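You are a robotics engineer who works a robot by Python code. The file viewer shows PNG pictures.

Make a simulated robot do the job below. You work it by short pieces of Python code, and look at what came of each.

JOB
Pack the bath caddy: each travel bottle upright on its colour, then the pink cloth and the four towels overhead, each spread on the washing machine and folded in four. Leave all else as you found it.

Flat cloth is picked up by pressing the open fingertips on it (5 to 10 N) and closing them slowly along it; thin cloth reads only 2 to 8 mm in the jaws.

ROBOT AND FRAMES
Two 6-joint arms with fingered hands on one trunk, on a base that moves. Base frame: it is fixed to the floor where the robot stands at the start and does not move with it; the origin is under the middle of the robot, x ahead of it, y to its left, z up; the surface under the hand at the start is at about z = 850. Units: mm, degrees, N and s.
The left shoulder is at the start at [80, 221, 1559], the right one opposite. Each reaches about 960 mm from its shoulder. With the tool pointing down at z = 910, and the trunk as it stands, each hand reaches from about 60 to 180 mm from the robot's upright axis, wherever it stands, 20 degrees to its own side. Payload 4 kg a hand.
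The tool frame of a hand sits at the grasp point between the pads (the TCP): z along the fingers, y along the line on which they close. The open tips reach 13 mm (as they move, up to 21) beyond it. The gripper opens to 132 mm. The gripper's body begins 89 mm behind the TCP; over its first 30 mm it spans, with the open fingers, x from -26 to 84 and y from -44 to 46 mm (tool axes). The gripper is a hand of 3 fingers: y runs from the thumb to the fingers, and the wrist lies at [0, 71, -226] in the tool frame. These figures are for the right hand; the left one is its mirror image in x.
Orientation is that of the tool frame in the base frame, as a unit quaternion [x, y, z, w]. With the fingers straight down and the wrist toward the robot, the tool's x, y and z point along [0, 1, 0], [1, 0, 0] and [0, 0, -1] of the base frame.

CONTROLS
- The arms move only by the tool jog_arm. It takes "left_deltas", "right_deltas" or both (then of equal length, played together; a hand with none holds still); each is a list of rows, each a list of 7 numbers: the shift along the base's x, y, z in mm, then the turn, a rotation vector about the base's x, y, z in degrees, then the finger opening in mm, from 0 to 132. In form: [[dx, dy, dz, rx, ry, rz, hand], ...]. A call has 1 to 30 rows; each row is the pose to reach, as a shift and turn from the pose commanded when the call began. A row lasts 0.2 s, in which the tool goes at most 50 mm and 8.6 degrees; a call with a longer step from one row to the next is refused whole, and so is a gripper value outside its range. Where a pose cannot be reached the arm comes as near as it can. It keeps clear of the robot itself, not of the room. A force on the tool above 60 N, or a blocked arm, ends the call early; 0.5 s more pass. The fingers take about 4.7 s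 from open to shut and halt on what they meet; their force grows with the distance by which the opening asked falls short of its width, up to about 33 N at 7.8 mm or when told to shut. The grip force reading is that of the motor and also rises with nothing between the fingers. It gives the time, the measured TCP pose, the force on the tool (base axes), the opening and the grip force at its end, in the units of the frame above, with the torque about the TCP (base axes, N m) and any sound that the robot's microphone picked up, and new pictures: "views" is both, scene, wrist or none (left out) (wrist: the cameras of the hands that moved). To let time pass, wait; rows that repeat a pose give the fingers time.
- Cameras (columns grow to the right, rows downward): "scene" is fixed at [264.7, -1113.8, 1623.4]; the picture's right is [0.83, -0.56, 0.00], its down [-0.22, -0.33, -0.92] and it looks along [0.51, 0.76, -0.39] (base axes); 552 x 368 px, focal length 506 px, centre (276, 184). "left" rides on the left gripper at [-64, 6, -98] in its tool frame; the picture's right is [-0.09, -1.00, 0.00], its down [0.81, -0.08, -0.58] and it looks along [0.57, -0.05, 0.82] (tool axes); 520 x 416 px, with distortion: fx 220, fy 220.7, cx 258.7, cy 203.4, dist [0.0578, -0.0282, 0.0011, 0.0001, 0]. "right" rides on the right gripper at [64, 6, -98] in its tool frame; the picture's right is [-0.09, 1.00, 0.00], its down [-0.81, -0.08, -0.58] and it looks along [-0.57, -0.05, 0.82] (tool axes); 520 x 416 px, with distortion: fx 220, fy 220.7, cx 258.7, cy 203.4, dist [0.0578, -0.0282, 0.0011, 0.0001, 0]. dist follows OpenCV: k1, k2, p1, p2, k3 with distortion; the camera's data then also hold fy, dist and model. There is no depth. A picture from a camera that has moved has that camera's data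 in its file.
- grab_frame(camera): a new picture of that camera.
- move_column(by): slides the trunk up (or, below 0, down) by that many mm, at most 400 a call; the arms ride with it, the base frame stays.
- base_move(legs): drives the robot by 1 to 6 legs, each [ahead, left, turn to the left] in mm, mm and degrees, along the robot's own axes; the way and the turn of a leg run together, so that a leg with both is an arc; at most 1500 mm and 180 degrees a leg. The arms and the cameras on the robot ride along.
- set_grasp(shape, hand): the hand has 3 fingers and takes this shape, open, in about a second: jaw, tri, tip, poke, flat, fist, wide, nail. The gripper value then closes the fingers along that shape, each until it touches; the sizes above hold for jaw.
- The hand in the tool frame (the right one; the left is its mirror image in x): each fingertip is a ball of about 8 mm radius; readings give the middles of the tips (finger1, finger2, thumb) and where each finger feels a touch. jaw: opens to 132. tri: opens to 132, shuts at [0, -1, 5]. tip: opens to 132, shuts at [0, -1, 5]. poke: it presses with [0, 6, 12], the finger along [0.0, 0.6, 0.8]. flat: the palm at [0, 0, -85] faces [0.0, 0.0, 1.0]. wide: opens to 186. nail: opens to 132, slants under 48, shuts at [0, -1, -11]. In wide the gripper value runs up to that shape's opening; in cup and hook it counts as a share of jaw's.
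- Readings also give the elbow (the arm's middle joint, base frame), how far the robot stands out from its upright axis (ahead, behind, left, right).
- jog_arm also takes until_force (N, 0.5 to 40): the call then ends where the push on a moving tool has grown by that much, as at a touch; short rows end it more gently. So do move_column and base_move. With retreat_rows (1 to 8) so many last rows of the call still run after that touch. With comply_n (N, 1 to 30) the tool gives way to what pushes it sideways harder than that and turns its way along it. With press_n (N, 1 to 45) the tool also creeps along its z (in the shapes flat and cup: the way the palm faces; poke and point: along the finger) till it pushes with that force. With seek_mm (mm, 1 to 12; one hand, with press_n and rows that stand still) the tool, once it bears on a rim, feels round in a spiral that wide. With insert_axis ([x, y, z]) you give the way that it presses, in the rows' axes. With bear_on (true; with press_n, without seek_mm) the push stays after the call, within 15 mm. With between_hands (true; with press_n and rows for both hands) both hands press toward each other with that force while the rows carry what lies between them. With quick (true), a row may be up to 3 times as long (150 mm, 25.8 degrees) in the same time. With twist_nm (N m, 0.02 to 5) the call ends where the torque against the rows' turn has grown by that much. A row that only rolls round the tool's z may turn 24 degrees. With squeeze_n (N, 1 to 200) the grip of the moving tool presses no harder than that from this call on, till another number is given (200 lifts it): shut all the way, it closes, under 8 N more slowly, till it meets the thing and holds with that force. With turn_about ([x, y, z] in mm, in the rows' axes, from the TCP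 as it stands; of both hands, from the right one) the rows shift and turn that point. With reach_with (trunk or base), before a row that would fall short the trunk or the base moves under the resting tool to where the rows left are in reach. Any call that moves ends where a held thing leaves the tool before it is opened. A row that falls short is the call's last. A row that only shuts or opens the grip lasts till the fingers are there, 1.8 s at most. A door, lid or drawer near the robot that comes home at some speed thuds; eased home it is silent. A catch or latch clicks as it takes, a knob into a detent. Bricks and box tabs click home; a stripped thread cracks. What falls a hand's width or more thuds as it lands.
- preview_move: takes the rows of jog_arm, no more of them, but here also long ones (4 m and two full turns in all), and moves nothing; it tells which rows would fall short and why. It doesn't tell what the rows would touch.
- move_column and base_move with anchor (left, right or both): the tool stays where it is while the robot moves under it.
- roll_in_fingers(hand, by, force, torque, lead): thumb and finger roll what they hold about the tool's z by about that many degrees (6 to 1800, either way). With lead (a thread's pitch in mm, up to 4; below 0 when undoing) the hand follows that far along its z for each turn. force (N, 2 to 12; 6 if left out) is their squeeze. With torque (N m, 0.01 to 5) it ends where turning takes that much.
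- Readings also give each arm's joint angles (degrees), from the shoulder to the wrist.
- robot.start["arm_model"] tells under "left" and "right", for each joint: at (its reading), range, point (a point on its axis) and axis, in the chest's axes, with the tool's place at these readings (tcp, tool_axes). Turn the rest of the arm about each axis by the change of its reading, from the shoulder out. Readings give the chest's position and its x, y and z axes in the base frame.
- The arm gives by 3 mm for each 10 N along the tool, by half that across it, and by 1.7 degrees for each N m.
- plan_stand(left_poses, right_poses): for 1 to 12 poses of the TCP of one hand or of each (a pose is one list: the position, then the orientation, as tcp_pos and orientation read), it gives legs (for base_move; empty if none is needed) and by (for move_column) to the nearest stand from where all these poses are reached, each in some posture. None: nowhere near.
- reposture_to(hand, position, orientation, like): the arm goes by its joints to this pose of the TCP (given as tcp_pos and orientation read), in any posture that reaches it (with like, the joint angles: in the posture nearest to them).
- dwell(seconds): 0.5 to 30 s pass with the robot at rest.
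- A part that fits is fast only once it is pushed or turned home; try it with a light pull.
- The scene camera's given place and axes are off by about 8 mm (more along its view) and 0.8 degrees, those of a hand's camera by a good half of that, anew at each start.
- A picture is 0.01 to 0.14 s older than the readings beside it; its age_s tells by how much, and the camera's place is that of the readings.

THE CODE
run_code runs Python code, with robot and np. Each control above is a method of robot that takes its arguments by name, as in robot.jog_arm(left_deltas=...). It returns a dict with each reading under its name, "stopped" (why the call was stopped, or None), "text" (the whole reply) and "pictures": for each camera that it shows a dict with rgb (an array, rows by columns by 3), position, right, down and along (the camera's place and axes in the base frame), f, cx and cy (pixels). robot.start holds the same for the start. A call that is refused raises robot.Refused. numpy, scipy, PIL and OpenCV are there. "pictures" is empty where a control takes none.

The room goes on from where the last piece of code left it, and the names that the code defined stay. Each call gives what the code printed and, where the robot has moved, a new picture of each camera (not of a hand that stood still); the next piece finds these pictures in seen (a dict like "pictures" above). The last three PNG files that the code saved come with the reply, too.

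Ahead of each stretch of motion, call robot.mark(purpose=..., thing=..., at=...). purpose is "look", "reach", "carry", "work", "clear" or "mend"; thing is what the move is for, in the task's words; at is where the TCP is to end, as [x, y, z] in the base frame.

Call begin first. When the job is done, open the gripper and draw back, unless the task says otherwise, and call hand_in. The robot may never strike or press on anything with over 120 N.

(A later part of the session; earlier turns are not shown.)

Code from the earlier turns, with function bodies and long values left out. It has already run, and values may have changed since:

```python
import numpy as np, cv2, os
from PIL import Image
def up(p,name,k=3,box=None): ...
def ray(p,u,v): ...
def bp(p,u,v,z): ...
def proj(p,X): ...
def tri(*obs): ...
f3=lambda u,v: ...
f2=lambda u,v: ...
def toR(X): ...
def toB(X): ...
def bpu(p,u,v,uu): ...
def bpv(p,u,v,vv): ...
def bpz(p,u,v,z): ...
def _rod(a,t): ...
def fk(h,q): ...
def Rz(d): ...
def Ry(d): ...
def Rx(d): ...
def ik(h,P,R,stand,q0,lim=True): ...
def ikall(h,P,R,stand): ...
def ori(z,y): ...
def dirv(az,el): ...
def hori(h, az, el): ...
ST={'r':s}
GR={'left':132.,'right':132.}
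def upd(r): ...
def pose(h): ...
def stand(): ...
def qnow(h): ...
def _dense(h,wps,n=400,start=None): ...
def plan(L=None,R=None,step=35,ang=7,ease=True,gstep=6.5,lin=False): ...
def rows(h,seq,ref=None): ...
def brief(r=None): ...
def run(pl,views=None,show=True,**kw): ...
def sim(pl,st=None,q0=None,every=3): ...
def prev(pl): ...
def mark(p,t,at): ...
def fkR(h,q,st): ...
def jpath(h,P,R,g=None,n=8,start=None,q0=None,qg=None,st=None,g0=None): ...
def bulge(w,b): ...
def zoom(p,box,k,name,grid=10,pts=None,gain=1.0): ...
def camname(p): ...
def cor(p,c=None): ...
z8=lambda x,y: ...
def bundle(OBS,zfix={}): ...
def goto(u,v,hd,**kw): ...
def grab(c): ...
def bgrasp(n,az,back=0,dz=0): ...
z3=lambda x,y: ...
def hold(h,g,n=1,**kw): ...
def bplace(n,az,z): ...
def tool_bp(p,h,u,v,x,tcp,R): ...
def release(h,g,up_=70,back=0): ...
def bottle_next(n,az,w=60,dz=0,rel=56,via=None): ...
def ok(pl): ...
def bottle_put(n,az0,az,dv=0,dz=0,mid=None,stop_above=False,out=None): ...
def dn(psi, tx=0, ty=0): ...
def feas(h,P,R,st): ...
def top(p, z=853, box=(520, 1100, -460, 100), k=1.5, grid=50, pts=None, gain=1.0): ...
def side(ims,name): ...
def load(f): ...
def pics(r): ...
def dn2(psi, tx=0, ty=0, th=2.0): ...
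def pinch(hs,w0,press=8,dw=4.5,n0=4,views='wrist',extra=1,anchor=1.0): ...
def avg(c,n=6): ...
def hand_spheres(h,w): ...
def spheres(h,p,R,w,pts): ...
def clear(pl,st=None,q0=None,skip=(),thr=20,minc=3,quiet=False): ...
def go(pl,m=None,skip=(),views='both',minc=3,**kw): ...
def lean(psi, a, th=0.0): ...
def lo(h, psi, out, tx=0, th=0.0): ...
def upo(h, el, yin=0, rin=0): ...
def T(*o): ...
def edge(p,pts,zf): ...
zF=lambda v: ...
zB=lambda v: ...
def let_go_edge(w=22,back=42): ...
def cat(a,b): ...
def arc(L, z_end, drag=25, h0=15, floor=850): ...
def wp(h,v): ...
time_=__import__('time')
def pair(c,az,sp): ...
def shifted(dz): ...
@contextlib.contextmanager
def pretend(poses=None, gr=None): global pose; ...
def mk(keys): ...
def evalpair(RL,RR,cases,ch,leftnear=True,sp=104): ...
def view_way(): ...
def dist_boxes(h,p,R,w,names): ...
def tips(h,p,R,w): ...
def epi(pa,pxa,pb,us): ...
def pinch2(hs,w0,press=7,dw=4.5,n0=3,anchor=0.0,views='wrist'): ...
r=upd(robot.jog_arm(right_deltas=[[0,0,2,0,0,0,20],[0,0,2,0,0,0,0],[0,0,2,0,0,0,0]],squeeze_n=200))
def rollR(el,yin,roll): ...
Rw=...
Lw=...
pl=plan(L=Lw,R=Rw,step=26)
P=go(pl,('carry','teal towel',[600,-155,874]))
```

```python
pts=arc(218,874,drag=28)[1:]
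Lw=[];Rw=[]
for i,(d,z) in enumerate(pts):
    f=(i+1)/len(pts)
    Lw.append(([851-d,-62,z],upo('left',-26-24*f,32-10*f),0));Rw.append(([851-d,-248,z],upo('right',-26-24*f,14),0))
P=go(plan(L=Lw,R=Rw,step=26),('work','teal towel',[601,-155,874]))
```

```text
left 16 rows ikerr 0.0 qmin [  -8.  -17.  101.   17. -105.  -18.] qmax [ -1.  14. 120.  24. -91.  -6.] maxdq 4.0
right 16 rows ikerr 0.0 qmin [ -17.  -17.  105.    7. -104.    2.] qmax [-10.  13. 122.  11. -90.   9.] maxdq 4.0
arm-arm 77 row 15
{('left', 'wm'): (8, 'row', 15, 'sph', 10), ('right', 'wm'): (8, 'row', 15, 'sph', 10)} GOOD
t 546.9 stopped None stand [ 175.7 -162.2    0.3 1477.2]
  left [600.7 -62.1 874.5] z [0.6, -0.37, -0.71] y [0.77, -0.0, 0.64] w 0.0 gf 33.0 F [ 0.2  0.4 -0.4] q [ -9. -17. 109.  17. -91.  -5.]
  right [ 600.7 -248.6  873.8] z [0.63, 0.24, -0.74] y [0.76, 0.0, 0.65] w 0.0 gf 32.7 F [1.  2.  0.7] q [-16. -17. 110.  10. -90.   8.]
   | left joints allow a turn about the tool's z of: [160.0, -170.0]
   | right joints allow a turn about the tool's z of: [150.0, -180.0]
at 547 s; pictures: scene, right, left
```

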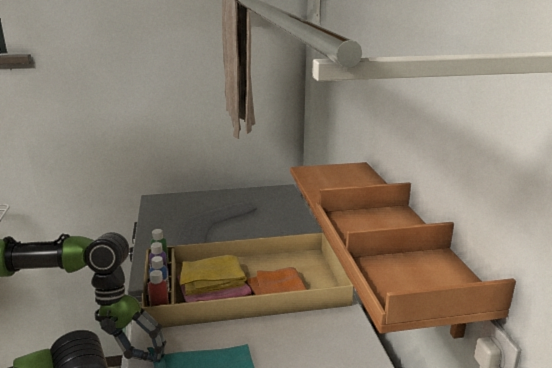

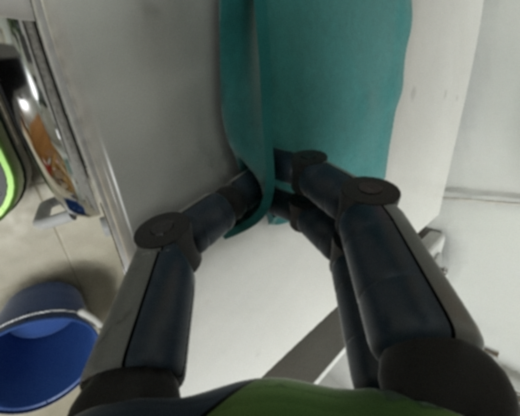

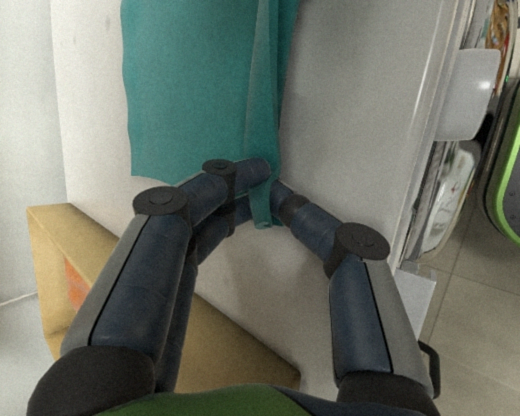

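```python
mark('clear','teal towel',[680,-150,950])
pL,RL=pose('left');pR,RR=pose('right');yl=RL[:,1];yr=RR[:,1]
GR['left']=GR['right']=4
Lw=[(pL+yl*8+[0,0,-2],RL,22),(pL+yl*9+[-24,10,-1],RL,27),(pL+yl*9+[-50,18,8],RL,30),([555,-62,925],upo('left',-58,12)@Rz(25),38),([585,-115,950],dn2(65,14,0,th=1),46),([605,-148,950],dn2(90,3,0,th=2.5),50)]
Rw=[(pR+yr*8+[0,0,-1],RR,22),(pR+yr*9+[-24,-8,0],RR,27),(pR+yr*9+[-50,-16,9],RR,30),([575,-275,935],upo('right',-58,12)@Rz(-25),38),([700,-250,960],dn2(-65,14,0,th=1),46),([780,-152,955],dn2(-90,0,0,th=2.5),50)]
pl=plan(L=Lw,R=Rw,step=32)
P=go(pl,minc=0)
if P:
    l=avg('left',2);r_=avg('right',2)
    side([top(r_,box=(520,850,-330,10),k=2.2,z=855,gain=1.2),top(l,box=(520,850,-330,10),k=2.2,z=855,gain=1.2)],'b.png')
```

```text
left 28 rows ikerr 0.0 qmin [ -25.  -24.  108.   -4. -114.   -9.] qmax [ -5.  -1. 122.  34. -90. 118.] maxdq 7.0
right 28 rows ikerr 8.8 qmin [ -19.  -24.   72.   -5. -116.   -9.] qmax [-10.  27. 122.  36. -87. 110.] maxdq 8.0
arm-arm 37 row 24
{('left', 'wm'): (4, 'row', 2, 'sph', 10), ('right', 'wm'): (4, 'row', 3, 'sph', 10)} NOT CLEAR
NOT RUN
at 547 s; pictures: none, as the robot has not moved
```

```python
Rw=[(pR+yr*8+[0,0,-1],RR,22),(pR+yr*9+[-24,-8,0],RR,27),(pR+yr*9+[-50,-16,9],RR,30),([575,-262,930],upo('right',-54,12)@Rz(-30),38),([700,-225,955],dn2(-72,18,0,th=1),46),([780,-152,955],dn2(-90,0,0,th=2.5),50)]
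pl=plan(L=Lw,R=Rw,step=32)
P=go(pl,minc=0)
if P:
    l=avg('left',2);r_=avg('right',2)
    side([top(r_,box=(520,850,-330,10),k=2.2,z=855,gain=1.2),top(l,box=(520,850,-330,10),k=2.2,z=855,gain=1.2)],'b.png')
```

```text
left 29 rows ikerr 0.0 qmin [ -25.  -24.  108.   -3. -114.   -9.] qmax [ -5.  -1. 122.  34. -90. 118.] maxdq 7.0
right 29 rows ikerr 0.0 qmin [ -24.  -24.   72.   -8. -112.   -7.] qmax [-13.  27. 122.  35. -87. 110.] maxdq 10.0
arm-arm 23 row 25
{('left', 'wm'): (4, 'row', 2, 'sph', 10), ('right', 'wm'): (4, 'row', 2, 'sph', 10)} GOOD
t 553.4 stopped None stand [ 175.7 -162.2    0.3 1477.2]
  left [ 604.5 -148.2  950. ] z [0.05, 0.04, -1.0] y [-0.01, 1.0, 0.04] w 50.0 gf 0.0 F [-0.6  0.5 -0.5] q [-24.  -1. 110.  33. -90. 119.]
  right [ 779.5 -151.9  955.2] z [-0.01, -0.04, -1.0] y [-0.0, -1.0, 0.04] w 48.6 gf 0.1 F [ 0.5  1.  -0.1] q [-17.  27.  73.  36. -88. 110.]
   | left joints allow a turn about the tool's z of: [40.0, -50.0]
   | right joints allow a turn about the tool's z of: [60.0, -60.0]
at 553 s; pictures: scene, right, left, b.png
```

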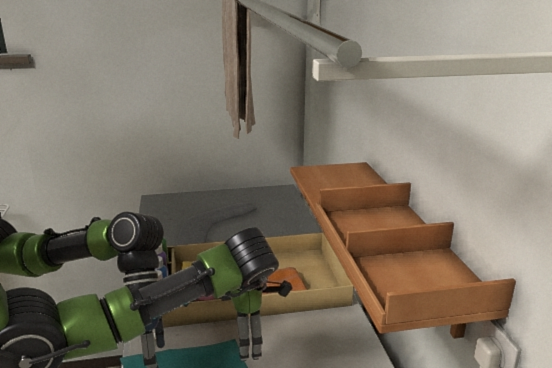

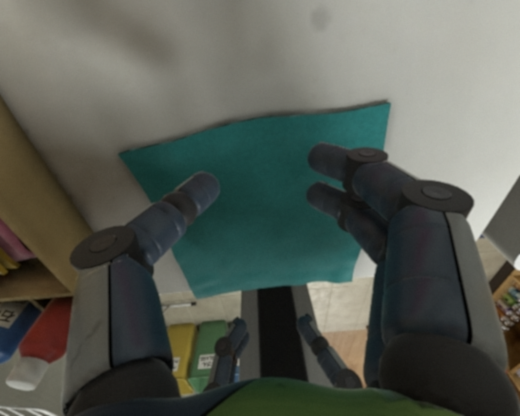

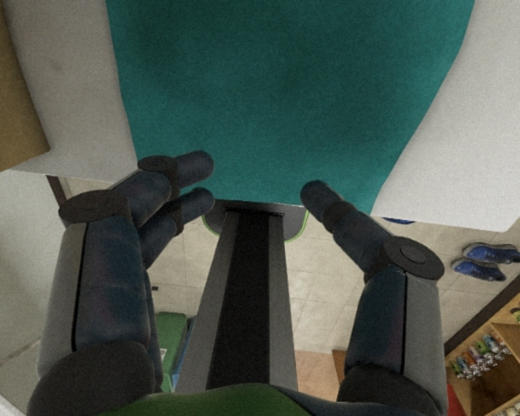

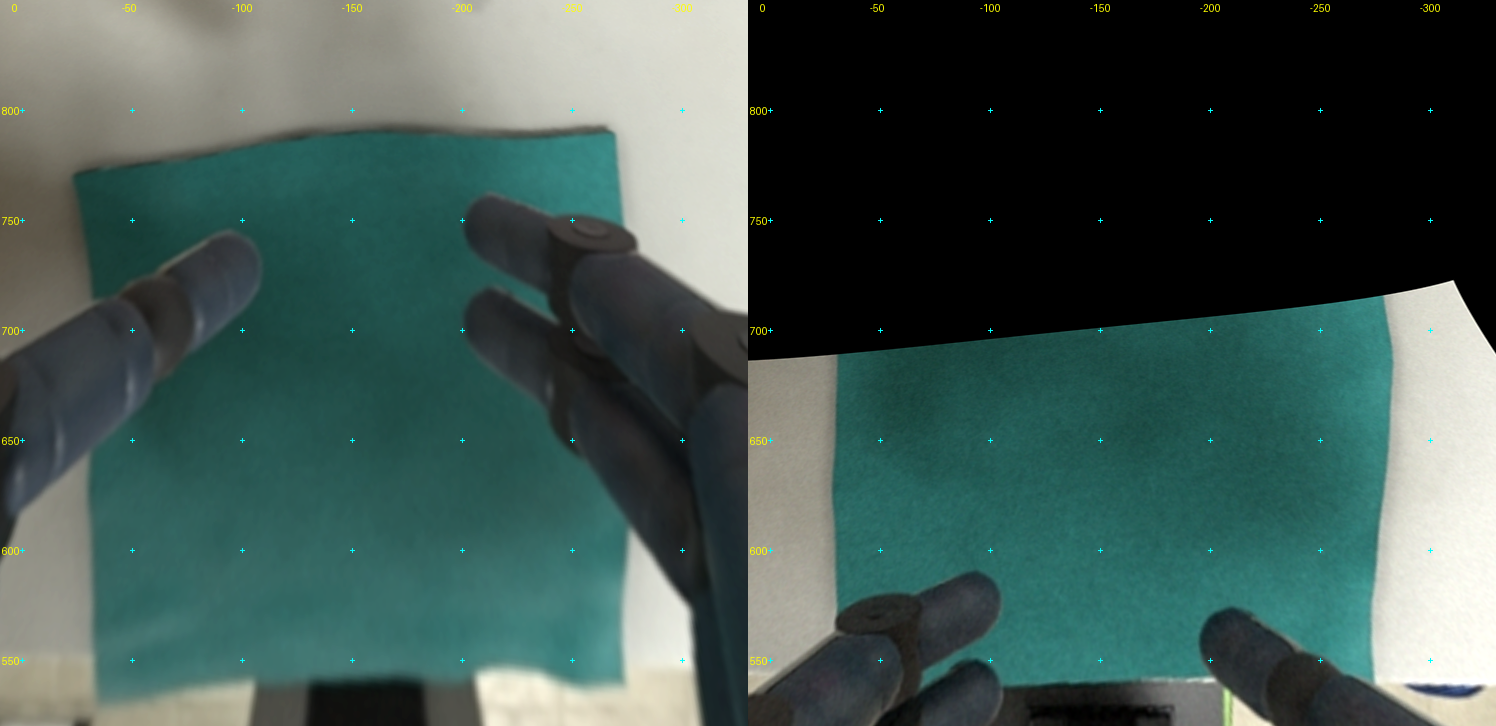

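```python
RL=dn2(92,2,0,th=2.2);RR=dn2(-88,0,0,th=2.2)
pl=plan(L=[([577,-147,905],RL,52),([574,-147,872],RL,52)],R=[([759,-143,905],RR,52),([757,-142,872],RR,52)],step=24)
P=go(pl,('reach','teal towel',[665,-145,864]))
if P: r=pinch(['left','right'],52,press=8,anchor=0,n0=4)
```

```text
left 5 rows ikerr 0.0 qmin [-25.  -6. 102.  33. -88. 114.] qmax [-24.  -2. 110.  33. -77. 118.] maxdq 3.0
right 5 rows ikerr 0.0 qmin [-19.  25.  62.  36. -86. 102.] qmax [-18.  26.  72.  37. -77. 110.] maxdq 4.0
arm-arm 61 row 0
{('left', 'wm'): (9, 'row', 4, 'sph', 10), ('right', 'wm'): (9, 'row', 4, 'sph', 10)} GOOD
t 555.7 stopped None stand [ 175.7 -162.2    0.3 1477.2]
  left [ 575.  -147.2  872.8] z [0.03, 0.03, -1.0] y [-0.03, 1.0, 0.03] w 51.9 gf 0.2 F [-0.3 -0.3  0.2] q [-26.  -6. 102.  33. -78. 114.]
  right [ 757.9 -141.8  871.8] z [0.0, -0.03, -1.0] y [0.04, -1.0, 0.03] w 51.1 gf 0.0 F [ 0.5  1.2 -0.7] q [-19.  25.  63.  37. -78. 102.]
   | left joints allow a turn about the tool's z of: [60.0, -40.0]
   | right joints allow a turn about the tool's z of: [60.0, -70.0]
t 562.8 stopped None stand [ 175.6 -162.3    0.3 1477.2]
  left [ 575.6 -146.9  863.7] z [0.03, 0.03, -1.0] y [-0.03, 1.0, 0.03] w 12.0 gf 32.8 F [-0.2  0.9  7.3] q [-25.  -6. 101.  34. -76. 113.]
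  right [ 758.2 -142.   863.9] z [0.01, -0.04, -1.0] y [0.04, -1.0, 0.04] w 12.7 gf 33.0 F [-0.7 -0.3  7.4] q [-19.  25.  61.  37. -76. 101.]
   | left joints allow a turn about the tool's z of: [60.0, -40.0]
   | right joints allow a turn about the tool's z of: [60.0, -60.0]
left tips [[-12.4, 8.0, 2.2], [12.8, 9.3, 3.7], [0.2, -6.9, 0.3]]
right tips [[12.6, 10.3, 3.2], [-11.7, 8.7, 2.7], [-0.2, -6.5, 0.2]]
at 563 s; pictures: scene, right, left
```

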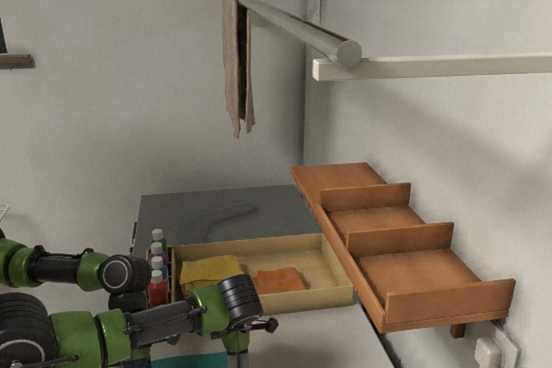

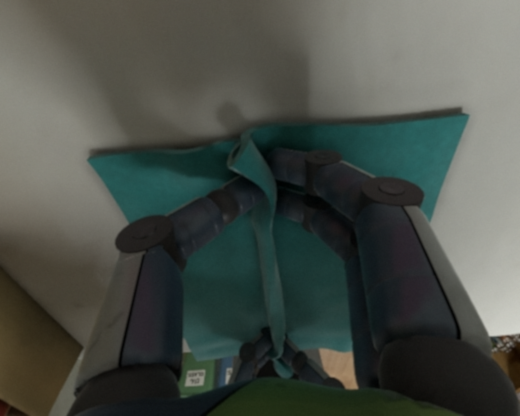

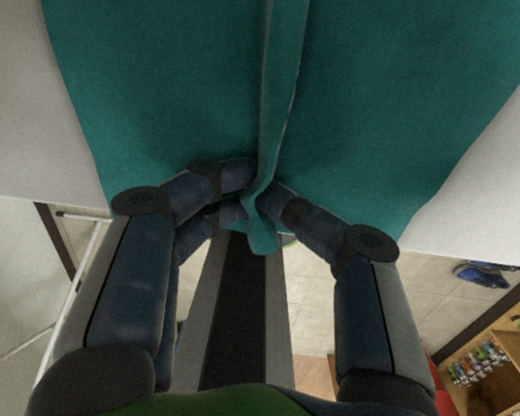

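```python
RL=dn2(90,4,0,th=1);RR=dn2(-90,1,0,th=1)
pl=plan(L=[([577,-146,912],RL,0),([592,-136,962],RL,0),([614,-122,992],RL,0)],R=[([759,-142,912],RR,0),([773,-135,962],RR,0),([795,-122,992],RR,0)],step=20)
P=go(pl,('work','teal towel',[705,-272,874]),views=None)
if P is not None and not ST['r']['stopped']:
    pts=[(-146,970),(-190,948),(-232,915),(-272,874)]
    RL2=dn2(90,4,6,th=0);RR2=dn2(-90,1,8,th=0)
    pl=plan(L=[([614,v,z],RL2,0) for v,z in pts],R=[([795,v,z],RR2,0) for v,z in pts],step=20)
    P=go(pl)
    if P: side([top(P['right'],box=(560,860,-330,-90),k=2.5,z=856,gain=1.3),top(P['left'],box=(560,860,-330,-90),k=2.5,z=856,gain=1.3)],'b.png')
```

```text
left 9 rows ikerr 0.0 qmin [-25.  -7. 103.  34. -97. 114.] qmax [-19.  -0. 116.  36. -78. 118.] maxdq 3.0
right 9 rows ikerr 0.0 qmin [-20.  23.  63.  36. -88. 102.] qmax [-19.  31.  75.  37. -77. 113.] maxdq 4.0
arm-arm 63 row 6
{('left', 'wm'): (10, 'row', 0, 'sph', 5), ('right', 'wm'): (11, 'row', 0, 'sph', 0)} GOOD
t 565.3 stopped None stand [ 175.7 -162.2    0.3 1477.2]
  left [ 613.7 -121.9  988.9] z [0.07, 0.02, -1.0] y [-0.0, 1.0, 0.02] w 11.2 gf 33.2 F [-0.1 -0.3 -1.5] q [-19.  -0. 116.  35. -96. 118.]
  right [ 793.9 -122.4  988.3] z [0.02, -0.02, -1.0] y [-0.0, -1.0, 0.02] w 12.3 gf 33.1 F [ 0.3  1.  -0.7] q [-20.  31.  73.  36. -88. 113.]
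   | left joints allow a turn about the tool's z of: [30.0, -50.0]
   | right joints allow a turn about the tool's z of: [50.0, -60.0]
left 11 rows ikerr 0.0 qmin [-40.   0.  85.  25. -95. 118.] qmax [-21.  10. 114.  33. -71. 125.] maxdq 4.0
right 11 rows ikerr 0.0 qmin [-18.  25.  59.  39. -87.  86.] qmax [ -1.  30.  72.  48. -85. 111.] maxdq 6.0
arm-arm 58 row 10
{('left', 'wm'): (11, 'row', 10, 'sph', 5), ('right', 'wm'): (10, 'row', 10, 'sph', 0)} GOOD
t 568.4 stopped None stand [ 175.7 -162.2    0.3 1477.2]
  left [ 613.8 -272.6  874.3] z [0.07, 0.11, -0.99] y [-0.0, 0.99, 0.11] w 11.0 gf 33.5 F [ 0.5  0.2 -0.3] q [-40.  10.  85.  24. -71. 125.]
  right [ 795.1 -272.1  873.5] z [0.02, 0.14, -0.99] y [-0.0, -0.99, -0.14] w 12.3 gf 32.3 F [ 0.5  1.6 -0.2] q [ -0.  26.  60.  48. -85.  86.]
   | left joints allow a turn about the tool's z of: [80.0, -30.0]
   | right joints allow a turn about the tool's z of: [70.0, -140.0]
at 569 s; pictures: scene, right, left, b.png
```

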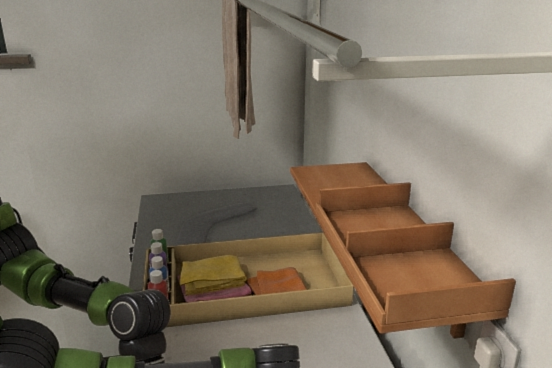

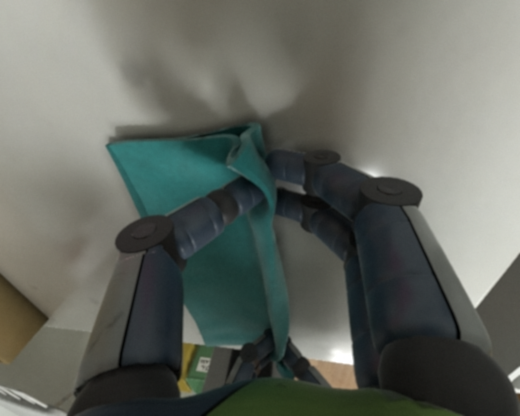

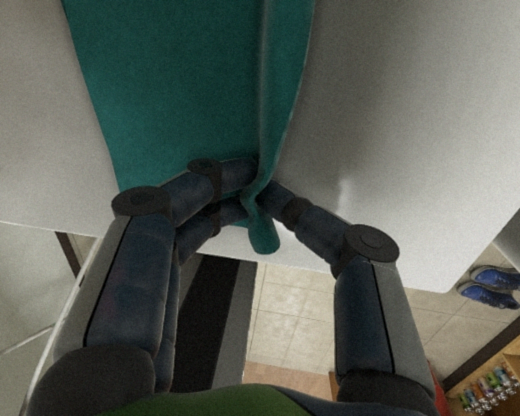

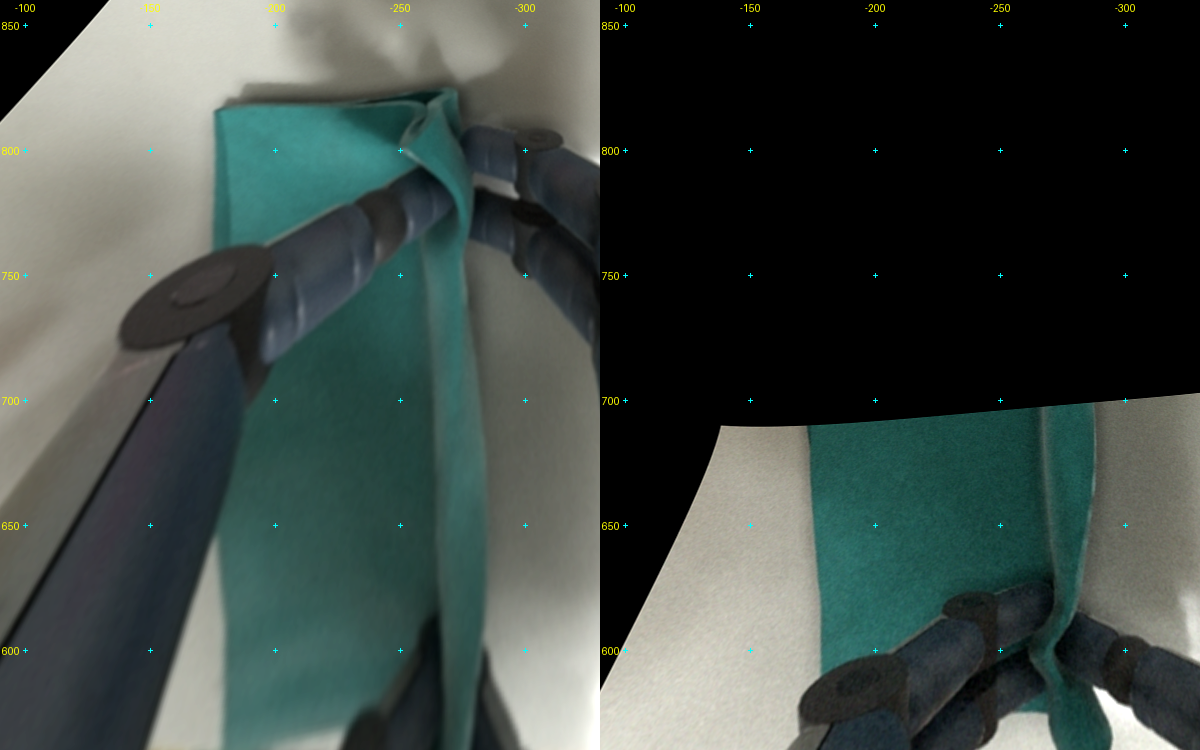

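```python
mark('clear','teal towel',[703,-235,950])
pL,RL=pose('left');pR,RR=pose('right');GR['left']=GR['right']=12
Lw=[(pL+[0,0,0],RL,24),(pL+[0,0,6],RL,34),(pL+[-4,14,48],RL,38),([595,-170,980],dn2(90,14,0,th=0),42),([600,-80,1040],dn2(90,28,0,th=0),46)]
Rw=[(pR+[0,0,0],RR,24),(pR+[0,0,6],RR,34),(pR+[0,4,44],RR,40),([760,-255,945],dn2(-115,2,0,th=1),48),([705,-235,950],dn2(-146,2,0,th=2),54)]
P=go(plan(L=Lw,R=Rw,step=30),views=None)
if P is not None:
    mark('reach','teal towel',[706,-235,867])
    r=goto(176,185,0,anchor='right')
    RR=dn2(-180,0,0,th=2.2)
    P=go(plan(R=[([706,-236,940],RR,58)],step=24))
    if P:
        r_=avg('right',3);side([top(r_,box=(540,860,-340,-130),k=2.6,z=860,gain=1.2)],'b.png')
```

```text
left 15 rows ikerr 0.0 qmin [-40. -16.  85.  24. -83. 102.] qmax [-16.  10. 135.  32. -71. 128.] maxdq 7.0
right 15 rows ikerr 0.0 qmin [-16.   4.  59.  11. -89.  86.] qmax [ -1.  26. 103.  48. -70. 162.] maxdq 9.0
arm-arm 52 row 5
{('left', 'wm'): (10, 'row', 1, 'sph', 10), ('right', 'wm'): (8, 'row', 1, 'sph', 0)} GOOD
t 573.4 stopped None stand [ 175.7 -162.2    0.3 1477.2]
  left [ 600.2  -79.6 1040.1] z [0.47, 0.0, -0.88] y [0.0, 1.0, 0.0] w 43.1 gf 0.0 F [-0.6  0.3 -2. ] q [-17. -16. 135.  31. -82. 102.]
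  right [ 705.2 -234.9  950.7] z [0.01, -0.02, -1.0] y [-0.83, -0.56, 0.0] w 52.8 gf 0.0 F [ 0.6  1.  -0.4] q [-15.   4. 104.  12. -70. 161.]
   | left joints allow a turn about the tool's z of: [40.0, -50.0]
   | right joints allow a turn about the tool's z of: [10.0, -90.0]
t 581.0 stopped None stand [ 174.   183.3   -0.2 1477.2]
  left [ 601.3  258.5 1039.9] z [0.47, -0.0, -0.88] y [0.0, 1.0, 0.0] w 43.1 gf 0.0 F [-0.8 -0.2 -1.5] q [-17. -16. 135.  31. -82. 102.]
  right [ 704.7 -241.8  950.2] z [0.01, -0.02, -1.0] y [-0.83, -0.56, 0.0] w 52.8 gf 0.1 F [ 0.2  1.7 -0.3] q [ 31.  12.  94.  35. -87. 118.]
right 6 rows ikerr 0.0 qmin [ 27.   9.  94.  17. -84. 122.] qmax [ 31.  12.  96.  34. -72. 153.] maxdq 7.0
arm-arm 291 row 5
{} GOOD
t 583.5 stopped None stand [ 174.   183.3   -0.2 1477.2]
  left [ 601.3  258.6 1039.8] z [0.47, -0.0, -0.88] y [0.01, 1.0, -0.0] w 43.1 gf 0.0 F [-0.6  0.2 -1.5] q [-17. -16. 135.  31. -82. 102.]
  right [ 705.4 -234.9  940.2] z [-0.04, -0.0, -1.0] y [-1.0, -0.0, 0.04] w 56.4 gf 0.1 F [0.3 1.3 0.1] q [ 27.   9.  97.  17. -72. 153.]
   | right joints allow a turn about the tool's z of: [10.0, -80.0]
at 583 s; pictures: scene, right, left, b.png
```

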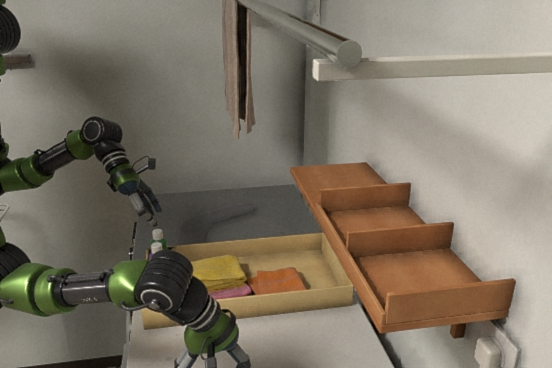

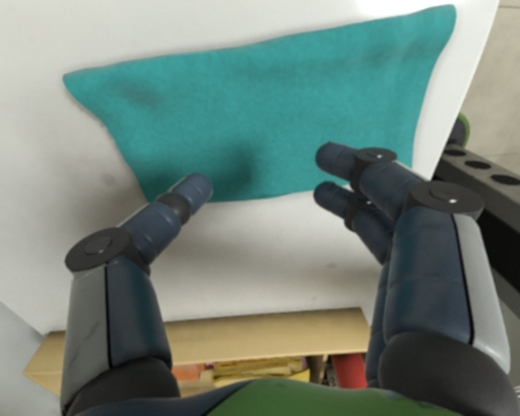

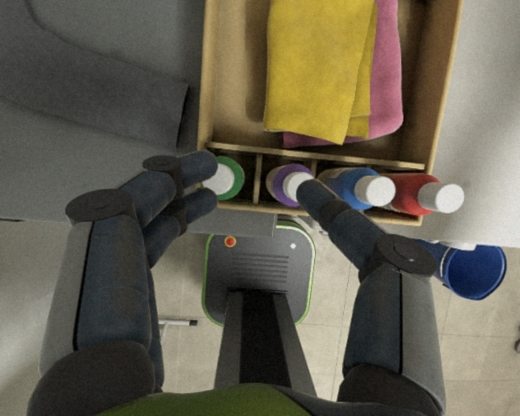

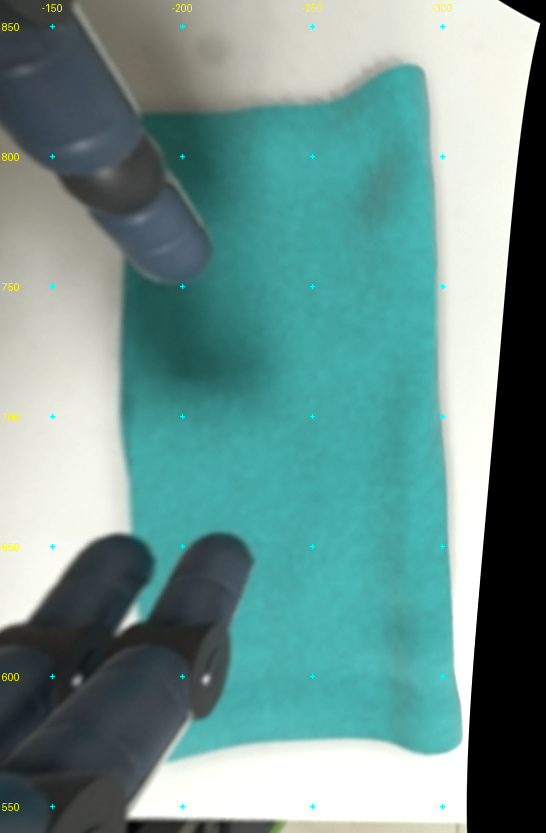

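```python
r=upd(robot.move_column(by=-66,anchor='left'))
r=pinch(['right'],58,press=8,anchor=0,n0=4)
```

```text
t 591.9 stopped None stand [ 174.   183.3   -0.2 1411. ]
  left [ 601.2  258.8 1039.8] z [0.47, -0.0, -0.88] y [0.01, 1.0, -0.0] w 43.1 gf 0.0 F [-0.6 -0.3 -2. ] q [-17. -10. 143.  31. -94. 110.]
  right [ 705.5 -235.   866.4] z [-0.04, -0.0, -1.0] y [-1.0, -0.0, 0.04] w 15.6 gf 33.0 F [-0.4  0.2  7.6] q [ 27.   9.  96.  17. -70. 152.]
   | right joints allow a turn about the tool's z of: [10.0, -80.0]
right tips [[11.8, 10.3, 2.3], [-12.1, 10.5, 2.9], [-0.6, -9.1, -0.1]]
at 592 s; pictures: scene, right
```

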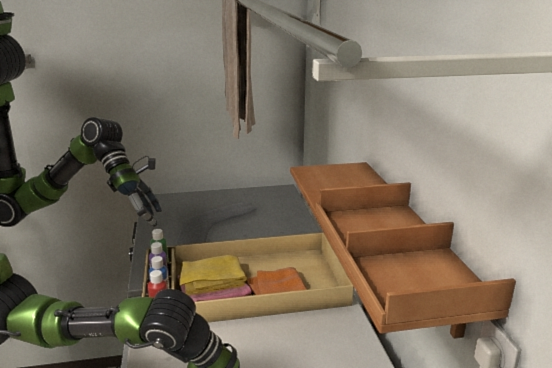

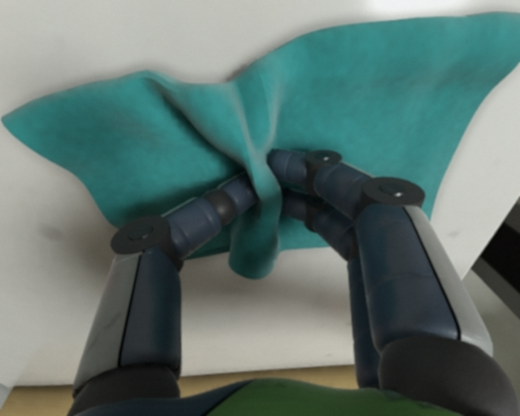

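```python
RR=dn2(-90,9,0,th=0)
pl=plan(R=[([705,-235,930],dn2(-180,0,0,th=2),0),([708,-230,978],dn2(-176,0,0,th=1),0),([790,-140,1000],dn2(-132,6,0,th=0),0),([878,-50,998],dn2(-97,9,0,th=0),0),([896,0,996],RR,0)],step=22)
P=go(pl,('carry','teal towel',[896,190,888]))
if P:
    time_.sleep(1);r_=avg('right',2);s=avg('scene',4)
    side([Image.fromarray(r_['rgb']).resize((780,624))],'b.png');zoom(s,(230,240,360,350),8,'a.png',grid=10,gain=1.3)
```

```text
right 21 rows ikerr 0.0 qmin [   3.    9.   68.   16. -100.   93.] qmax [ 27.  40. 108.  42. -72. 155.] maxdq 5.0
arm-arm 195 row 20
{('right', 'wm'): (16, 'row', 0, 'sph', 0), ('right', 'shelf'): (10, 'row', 18, 'sph', 19), ('right', 'lip'): (10, 'row', 18, 'sph', 19)} GOOD
t 597.1 stopped None stand [ 174.   183.3   -0.2 1411. ]
  left [ 601.4  259.  1039.6] z [0.47, -0.0, -0.88] y [0.01, 1.0, -0.0] w 43.1 gf 0.0 F [-0.7  0.3 -1.4] q [-17. -10. 143.  31. -94. 110.]
  right [895.8  -0.1 993. ] z [0.15, -0.0, -0.99] y [-0.0, -1.0, 0.0] w 12.5 gf 33.2 F [ 0.6  1.  -0.6] q [  3.  40.  69.  41. -99.  94.]
   | right joints allow a turn about the tool's z of: [80.0, -30.0]
at 598 s; pictures: scene, right, b.png, a.png
```

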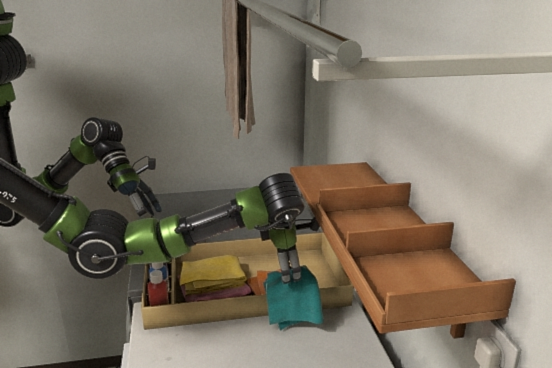

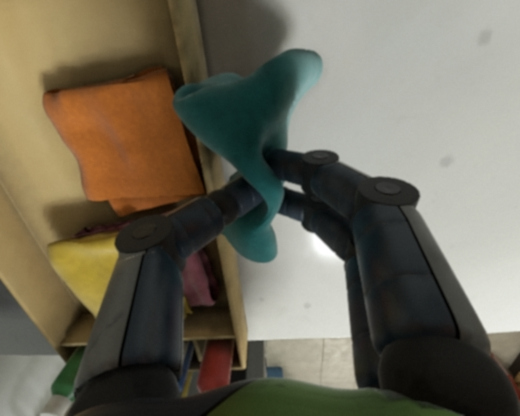

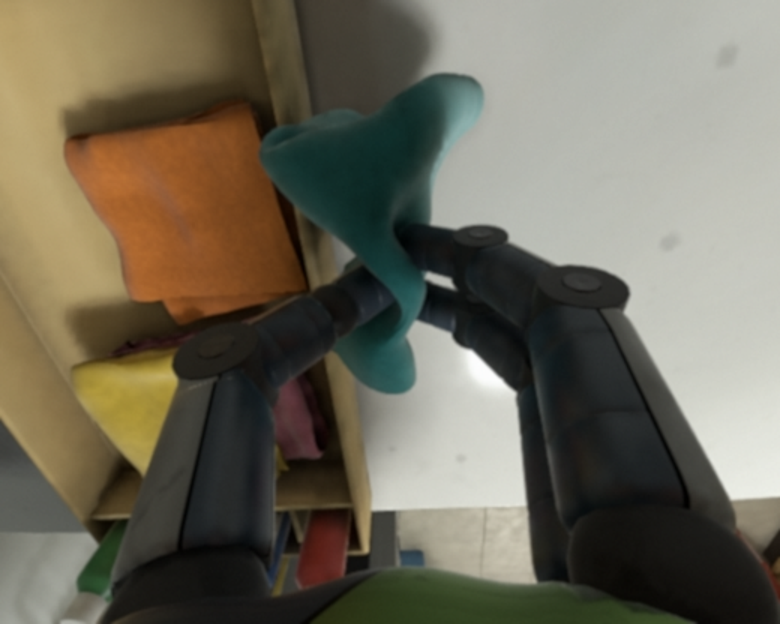

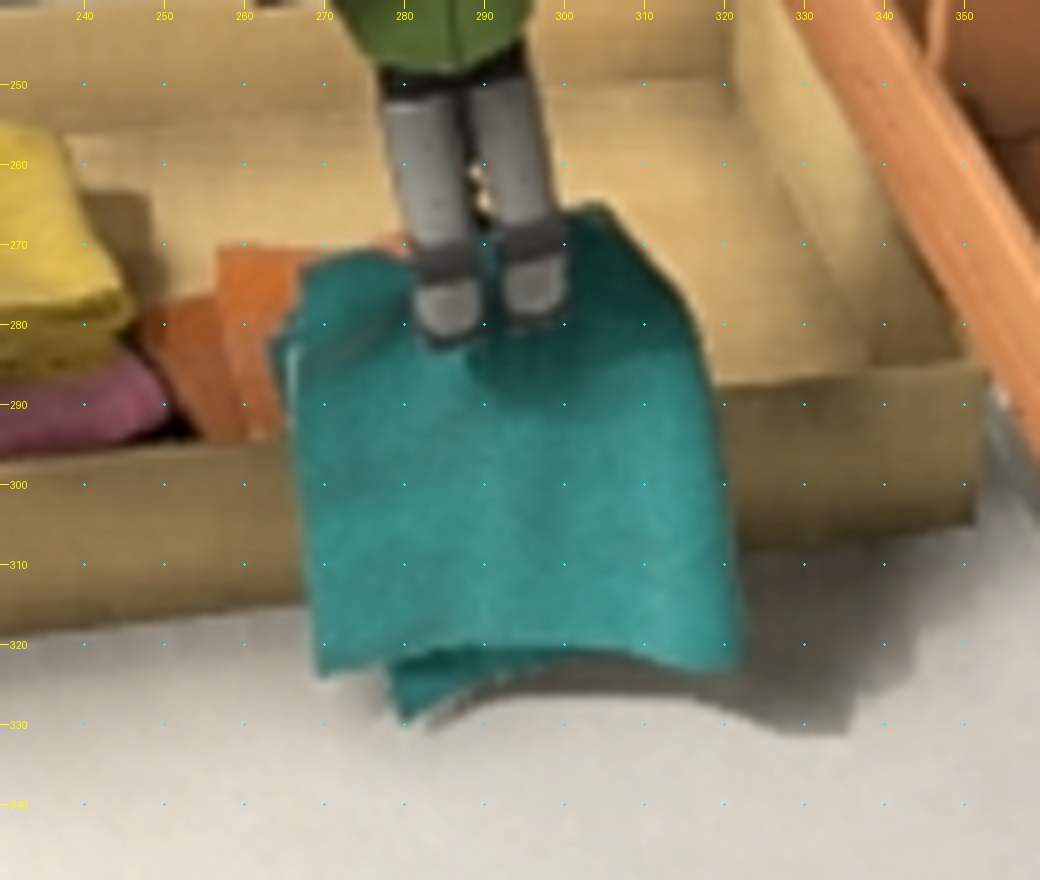

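```python
print('splayed tip',T((r_,316,56),(s,321,323)))
for px in ((269,323),(280,330),(263,282),(267,273)):
    print(px,[bpv(cor(s),*px,v).round().tolist() for v in (-25,-10,5,20)])
print('thumb side far',[(z,bpz(cor(r_),176,100,z).round().tolist()) for z in (880,920,960,990)])
zoom(r_,(150,30,350,280),4,'a.png',grid=10,gain=2.2)
```

```text
splayed tip (array([961.3, -49.8, 890.6]), [1.2, 1.2])
(269, 323) [[847.0, -25.0, 888.0], [850.0, -10.0, 876.0], [853.0, 5.0, 864.0], [856.0, 20.0, 851.0]]
(280, 330) [[872.0, -25.0, 865.0], [876.0, -10.0, 852.0], [879.0, 5.0, 840.0], [882.0, 20.0, 827.0]]
(263, 282) [[835.0, -25.0, 999.0], [837.0, -10.0, 988.0], [840.0, 5.0, 978.0], [842.0, 20.0, 967.0]]
(267, 273) [[843.0, -25.0, 1020.0], [846.0, -10.0, 1010.0], [849.0, 5.0, 1000.0], [851.0, 20.0, 990.0]]
thumb side far [(880, [942.0, 73.0, 880.0]), (920, [942.0, 59.0, 920.0]), (960, [942.0, 45.0, 960.0]), (990, [942.0, 35.0, 990.0])]
at 598 s; pictures: a.png
```

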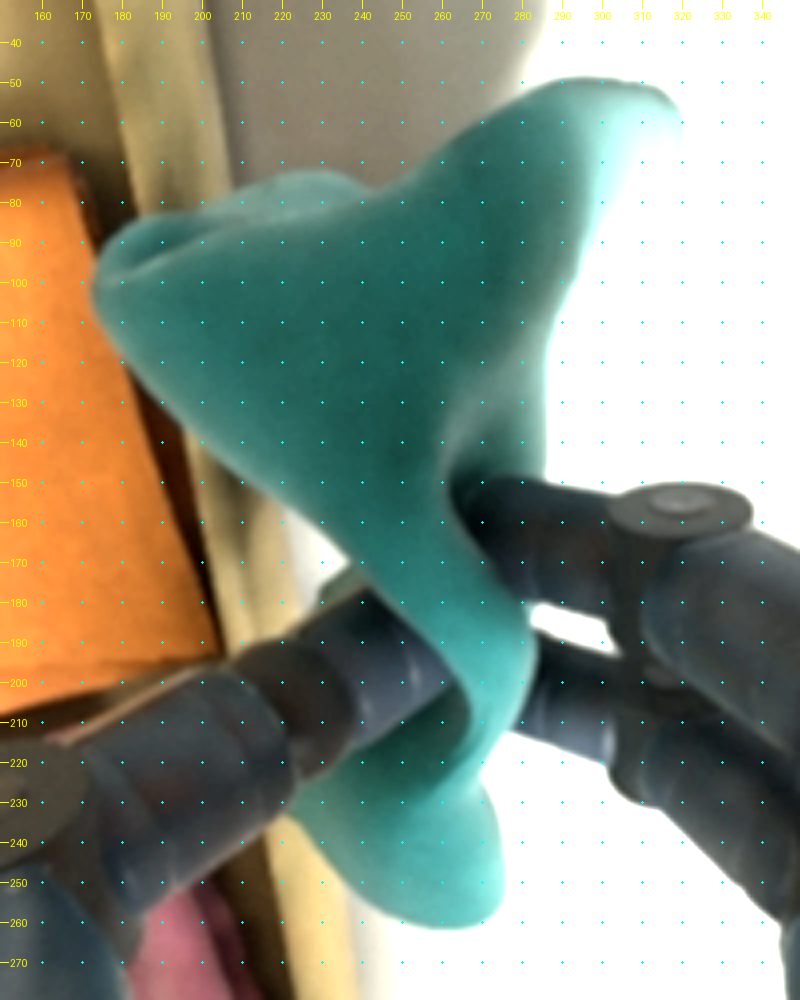

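```python
R18=dn2(-90,18,0,th=0);R10=dn2(-90,10,0,th=0)
pl=plan(R=[([878,25,1020],dn2(-90,16,0,th=0),0),([874,110,1034],R18,0),([876,225,1030],R18,0),([890,272,1005],dn2(-90,13,0,th=0),0),([897,276,988],R10,0)],step=24)
P=go(pl)
if P:
    time_.sleep(1);r_=avg('right',2);s=avg('scene',4)
    side([Image.fromarray(np.clip(r_['rgb']*1.5,0,255).astype(np.uint8)).resize((780,624))],'b.png');zoom(s,(220,190,350,310),8,'a.png',grid=10,gain=1.4)
```

```text
right 15 rows ikerr 0.0 qmin [-22.  33.  50.  32. -99.  95.] qmax [  2.  49.  85.  41. -76. 109.] maxdq 10.0
arm-arm 69 row 13
{('right', 'shelf'): (-1, 'row', 1, 'sph', 19), ('right', 'lip'): (16, 'row', 0, 'sph', 19)} NOT CLEAR
NOT RUN
at 598 s; pictures: none, as the robot has not moved
```

```python
pl=plan(R=[([880,10,1000],dn2(-90,16,0,th=0),0),([868,45,1022],dn2(-90,20,0,th=0),0),([868,120,1034],dn2(-90,20,0,th=0),0),([872,225,1030],dn2(-90,19,0,th=0),0),([888,272,1005],dn2(-90,14,0,th=0),0),([897,276,988],R10,0)],step=24)
P=go(pl,minc=6)
if P:
    time_.sleep(1);r_=avg('right',2);s=avg('scene',4)
    side([Image.fromarray(np.clip(r_['rgb']*1.5,0,255).astype(np.uint8)).resize((780,624))],'b.png');zoom(s,(220,190,350,310),8,'a.png',grid=10,gain=1.4)
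```

```text
right 15 rows ikerr 0.0 qmin [-22.  30.  50.  32. -98.  93.] qmax [  3.  49.  89.  41. -76. 109.] maxdq 11.0
arm-arm 68 row 13
{('right', 'shelf'): (9, 'row', 0, 'sph', 19), ('right', 'lip'): (19, 'row', 0, 'sph', 19)} GOOD
t 602.1 stopped None stand [ 174.   183.3   -0.2 1411. ]
  left [ 601.5  259.7 1039.5] z [0.47, -0.0, -0.88] y [0.01, 1.0, -0.0] w 43.1 gf 0.2 F [-0.9  0.4 -1.7] q [-17. -10. 143.  31. -94. 110.]
  right [897.1 276.8 987.7] z [0.18, -0.0, -0.98] y [-0.0, -1.0, 0.0] w 12.2 gf 33.1 F [ 0.8  1.8 -0.3] q [-22.  48.  52.  34. -77. 107.]
   | right joints allow a turn about the tool's z of: [50.0, -30.0]
at 602 s; pictures: scene, right, b.png, a.png
```

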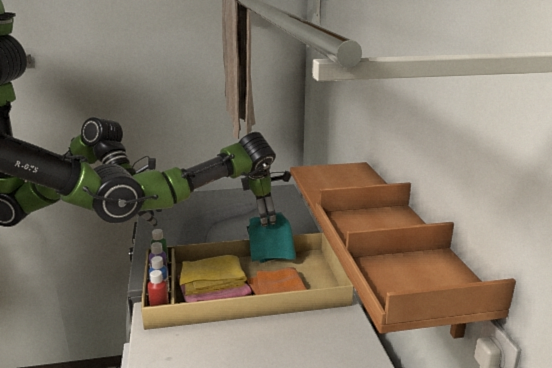

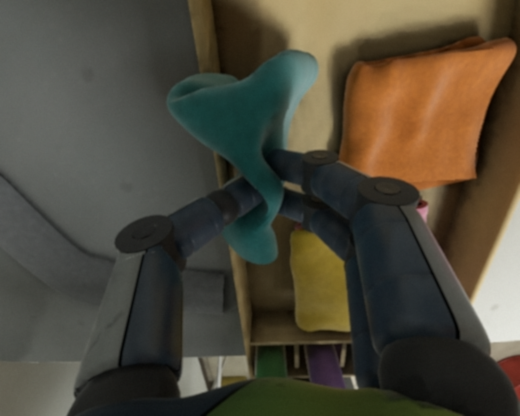

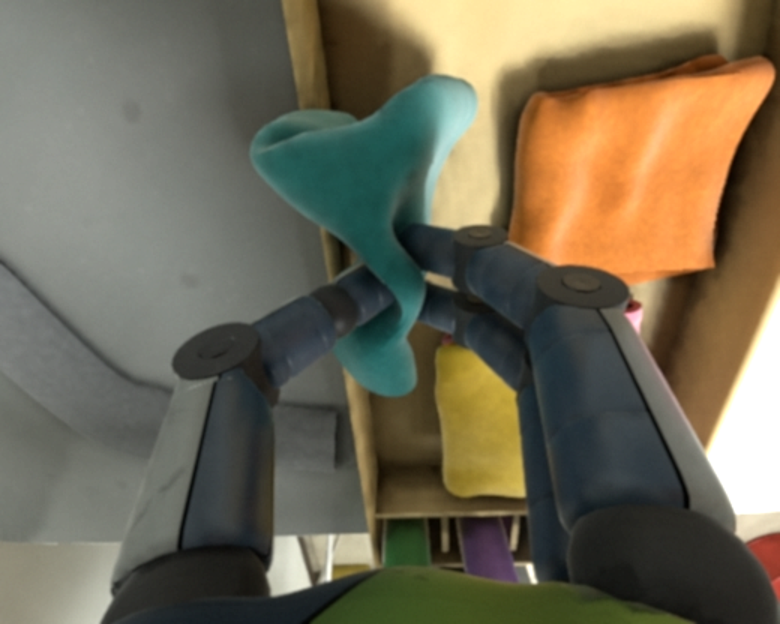

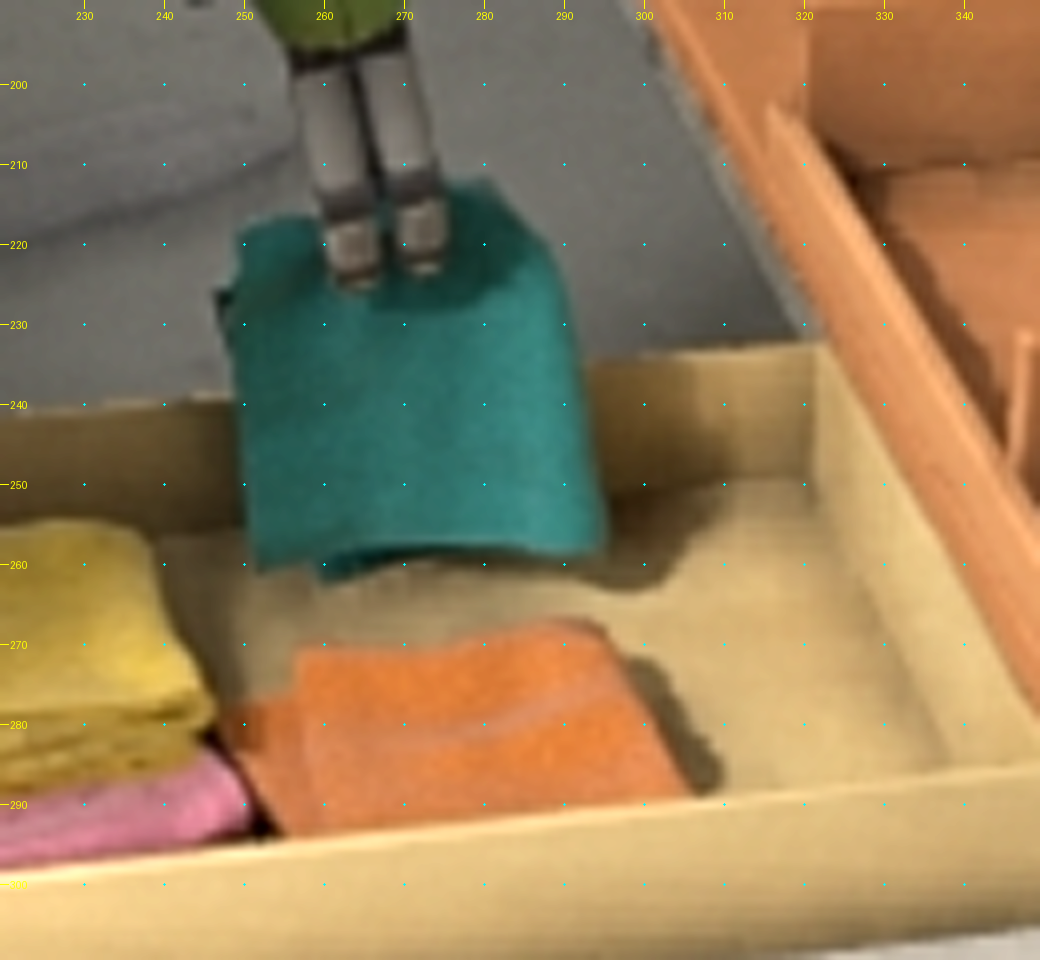

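```python
R10b=dn2(-90,10,8,th=0)
pl=plan(R=[([898,240,980],R10,0),([899,195,973],R10,0),([900,152,955],R10b,0),([900,120,930],R10b,0)],step=18)
P=go(pl,('carry','teal towel',[900,100,908]))
if P:
    r_=avg('right',2);s=avg('scene',4)
    side([Image.fromarray(np.clip(r_['rgb']*1.5,0,255).astype(np.uint8)).resize((780,624))],'b.png');zoom(s,(220,200,350,320),8,'a.png',grid=10,gain=1.4)
```

```text
right 11 rows ikerr 0.0 qmin [-21.  39.  51.  35. -83.  91.] qmax [ -6.  48.  59.  47. -77. 106.] maxdq 4.0
arm-arm 76 row 0
{('right', 'brL'): (12, 'row', 5, 'sph', 19)} GOOD
t 604.9 stopped None stand [ 174.   183.3   -0.2 1411. ]
  left [ 601.5  259.3 1039.6] z [0.47, -0.0, -0.88] y [0.01, 1.0, -0.0] w 43.1 gf 0.0 F [-0.9  0.5 -1.6] q [-17. -10. 143.  31. -94. 110.]
  right [900.2 118.9 930.1] z [0.17, 0.14, -0.98] y [0.01, -0.99, -0.14] w 12.2 gf 33.0 F [0.1 1.7 0.1] q [ -5.  39.  58.  47. -83.  91.]
   | right joints allow a turn about the tool's z of: [70.0, -60.0]
at 605 s; pictures: scene, right, b.png, a.png
```

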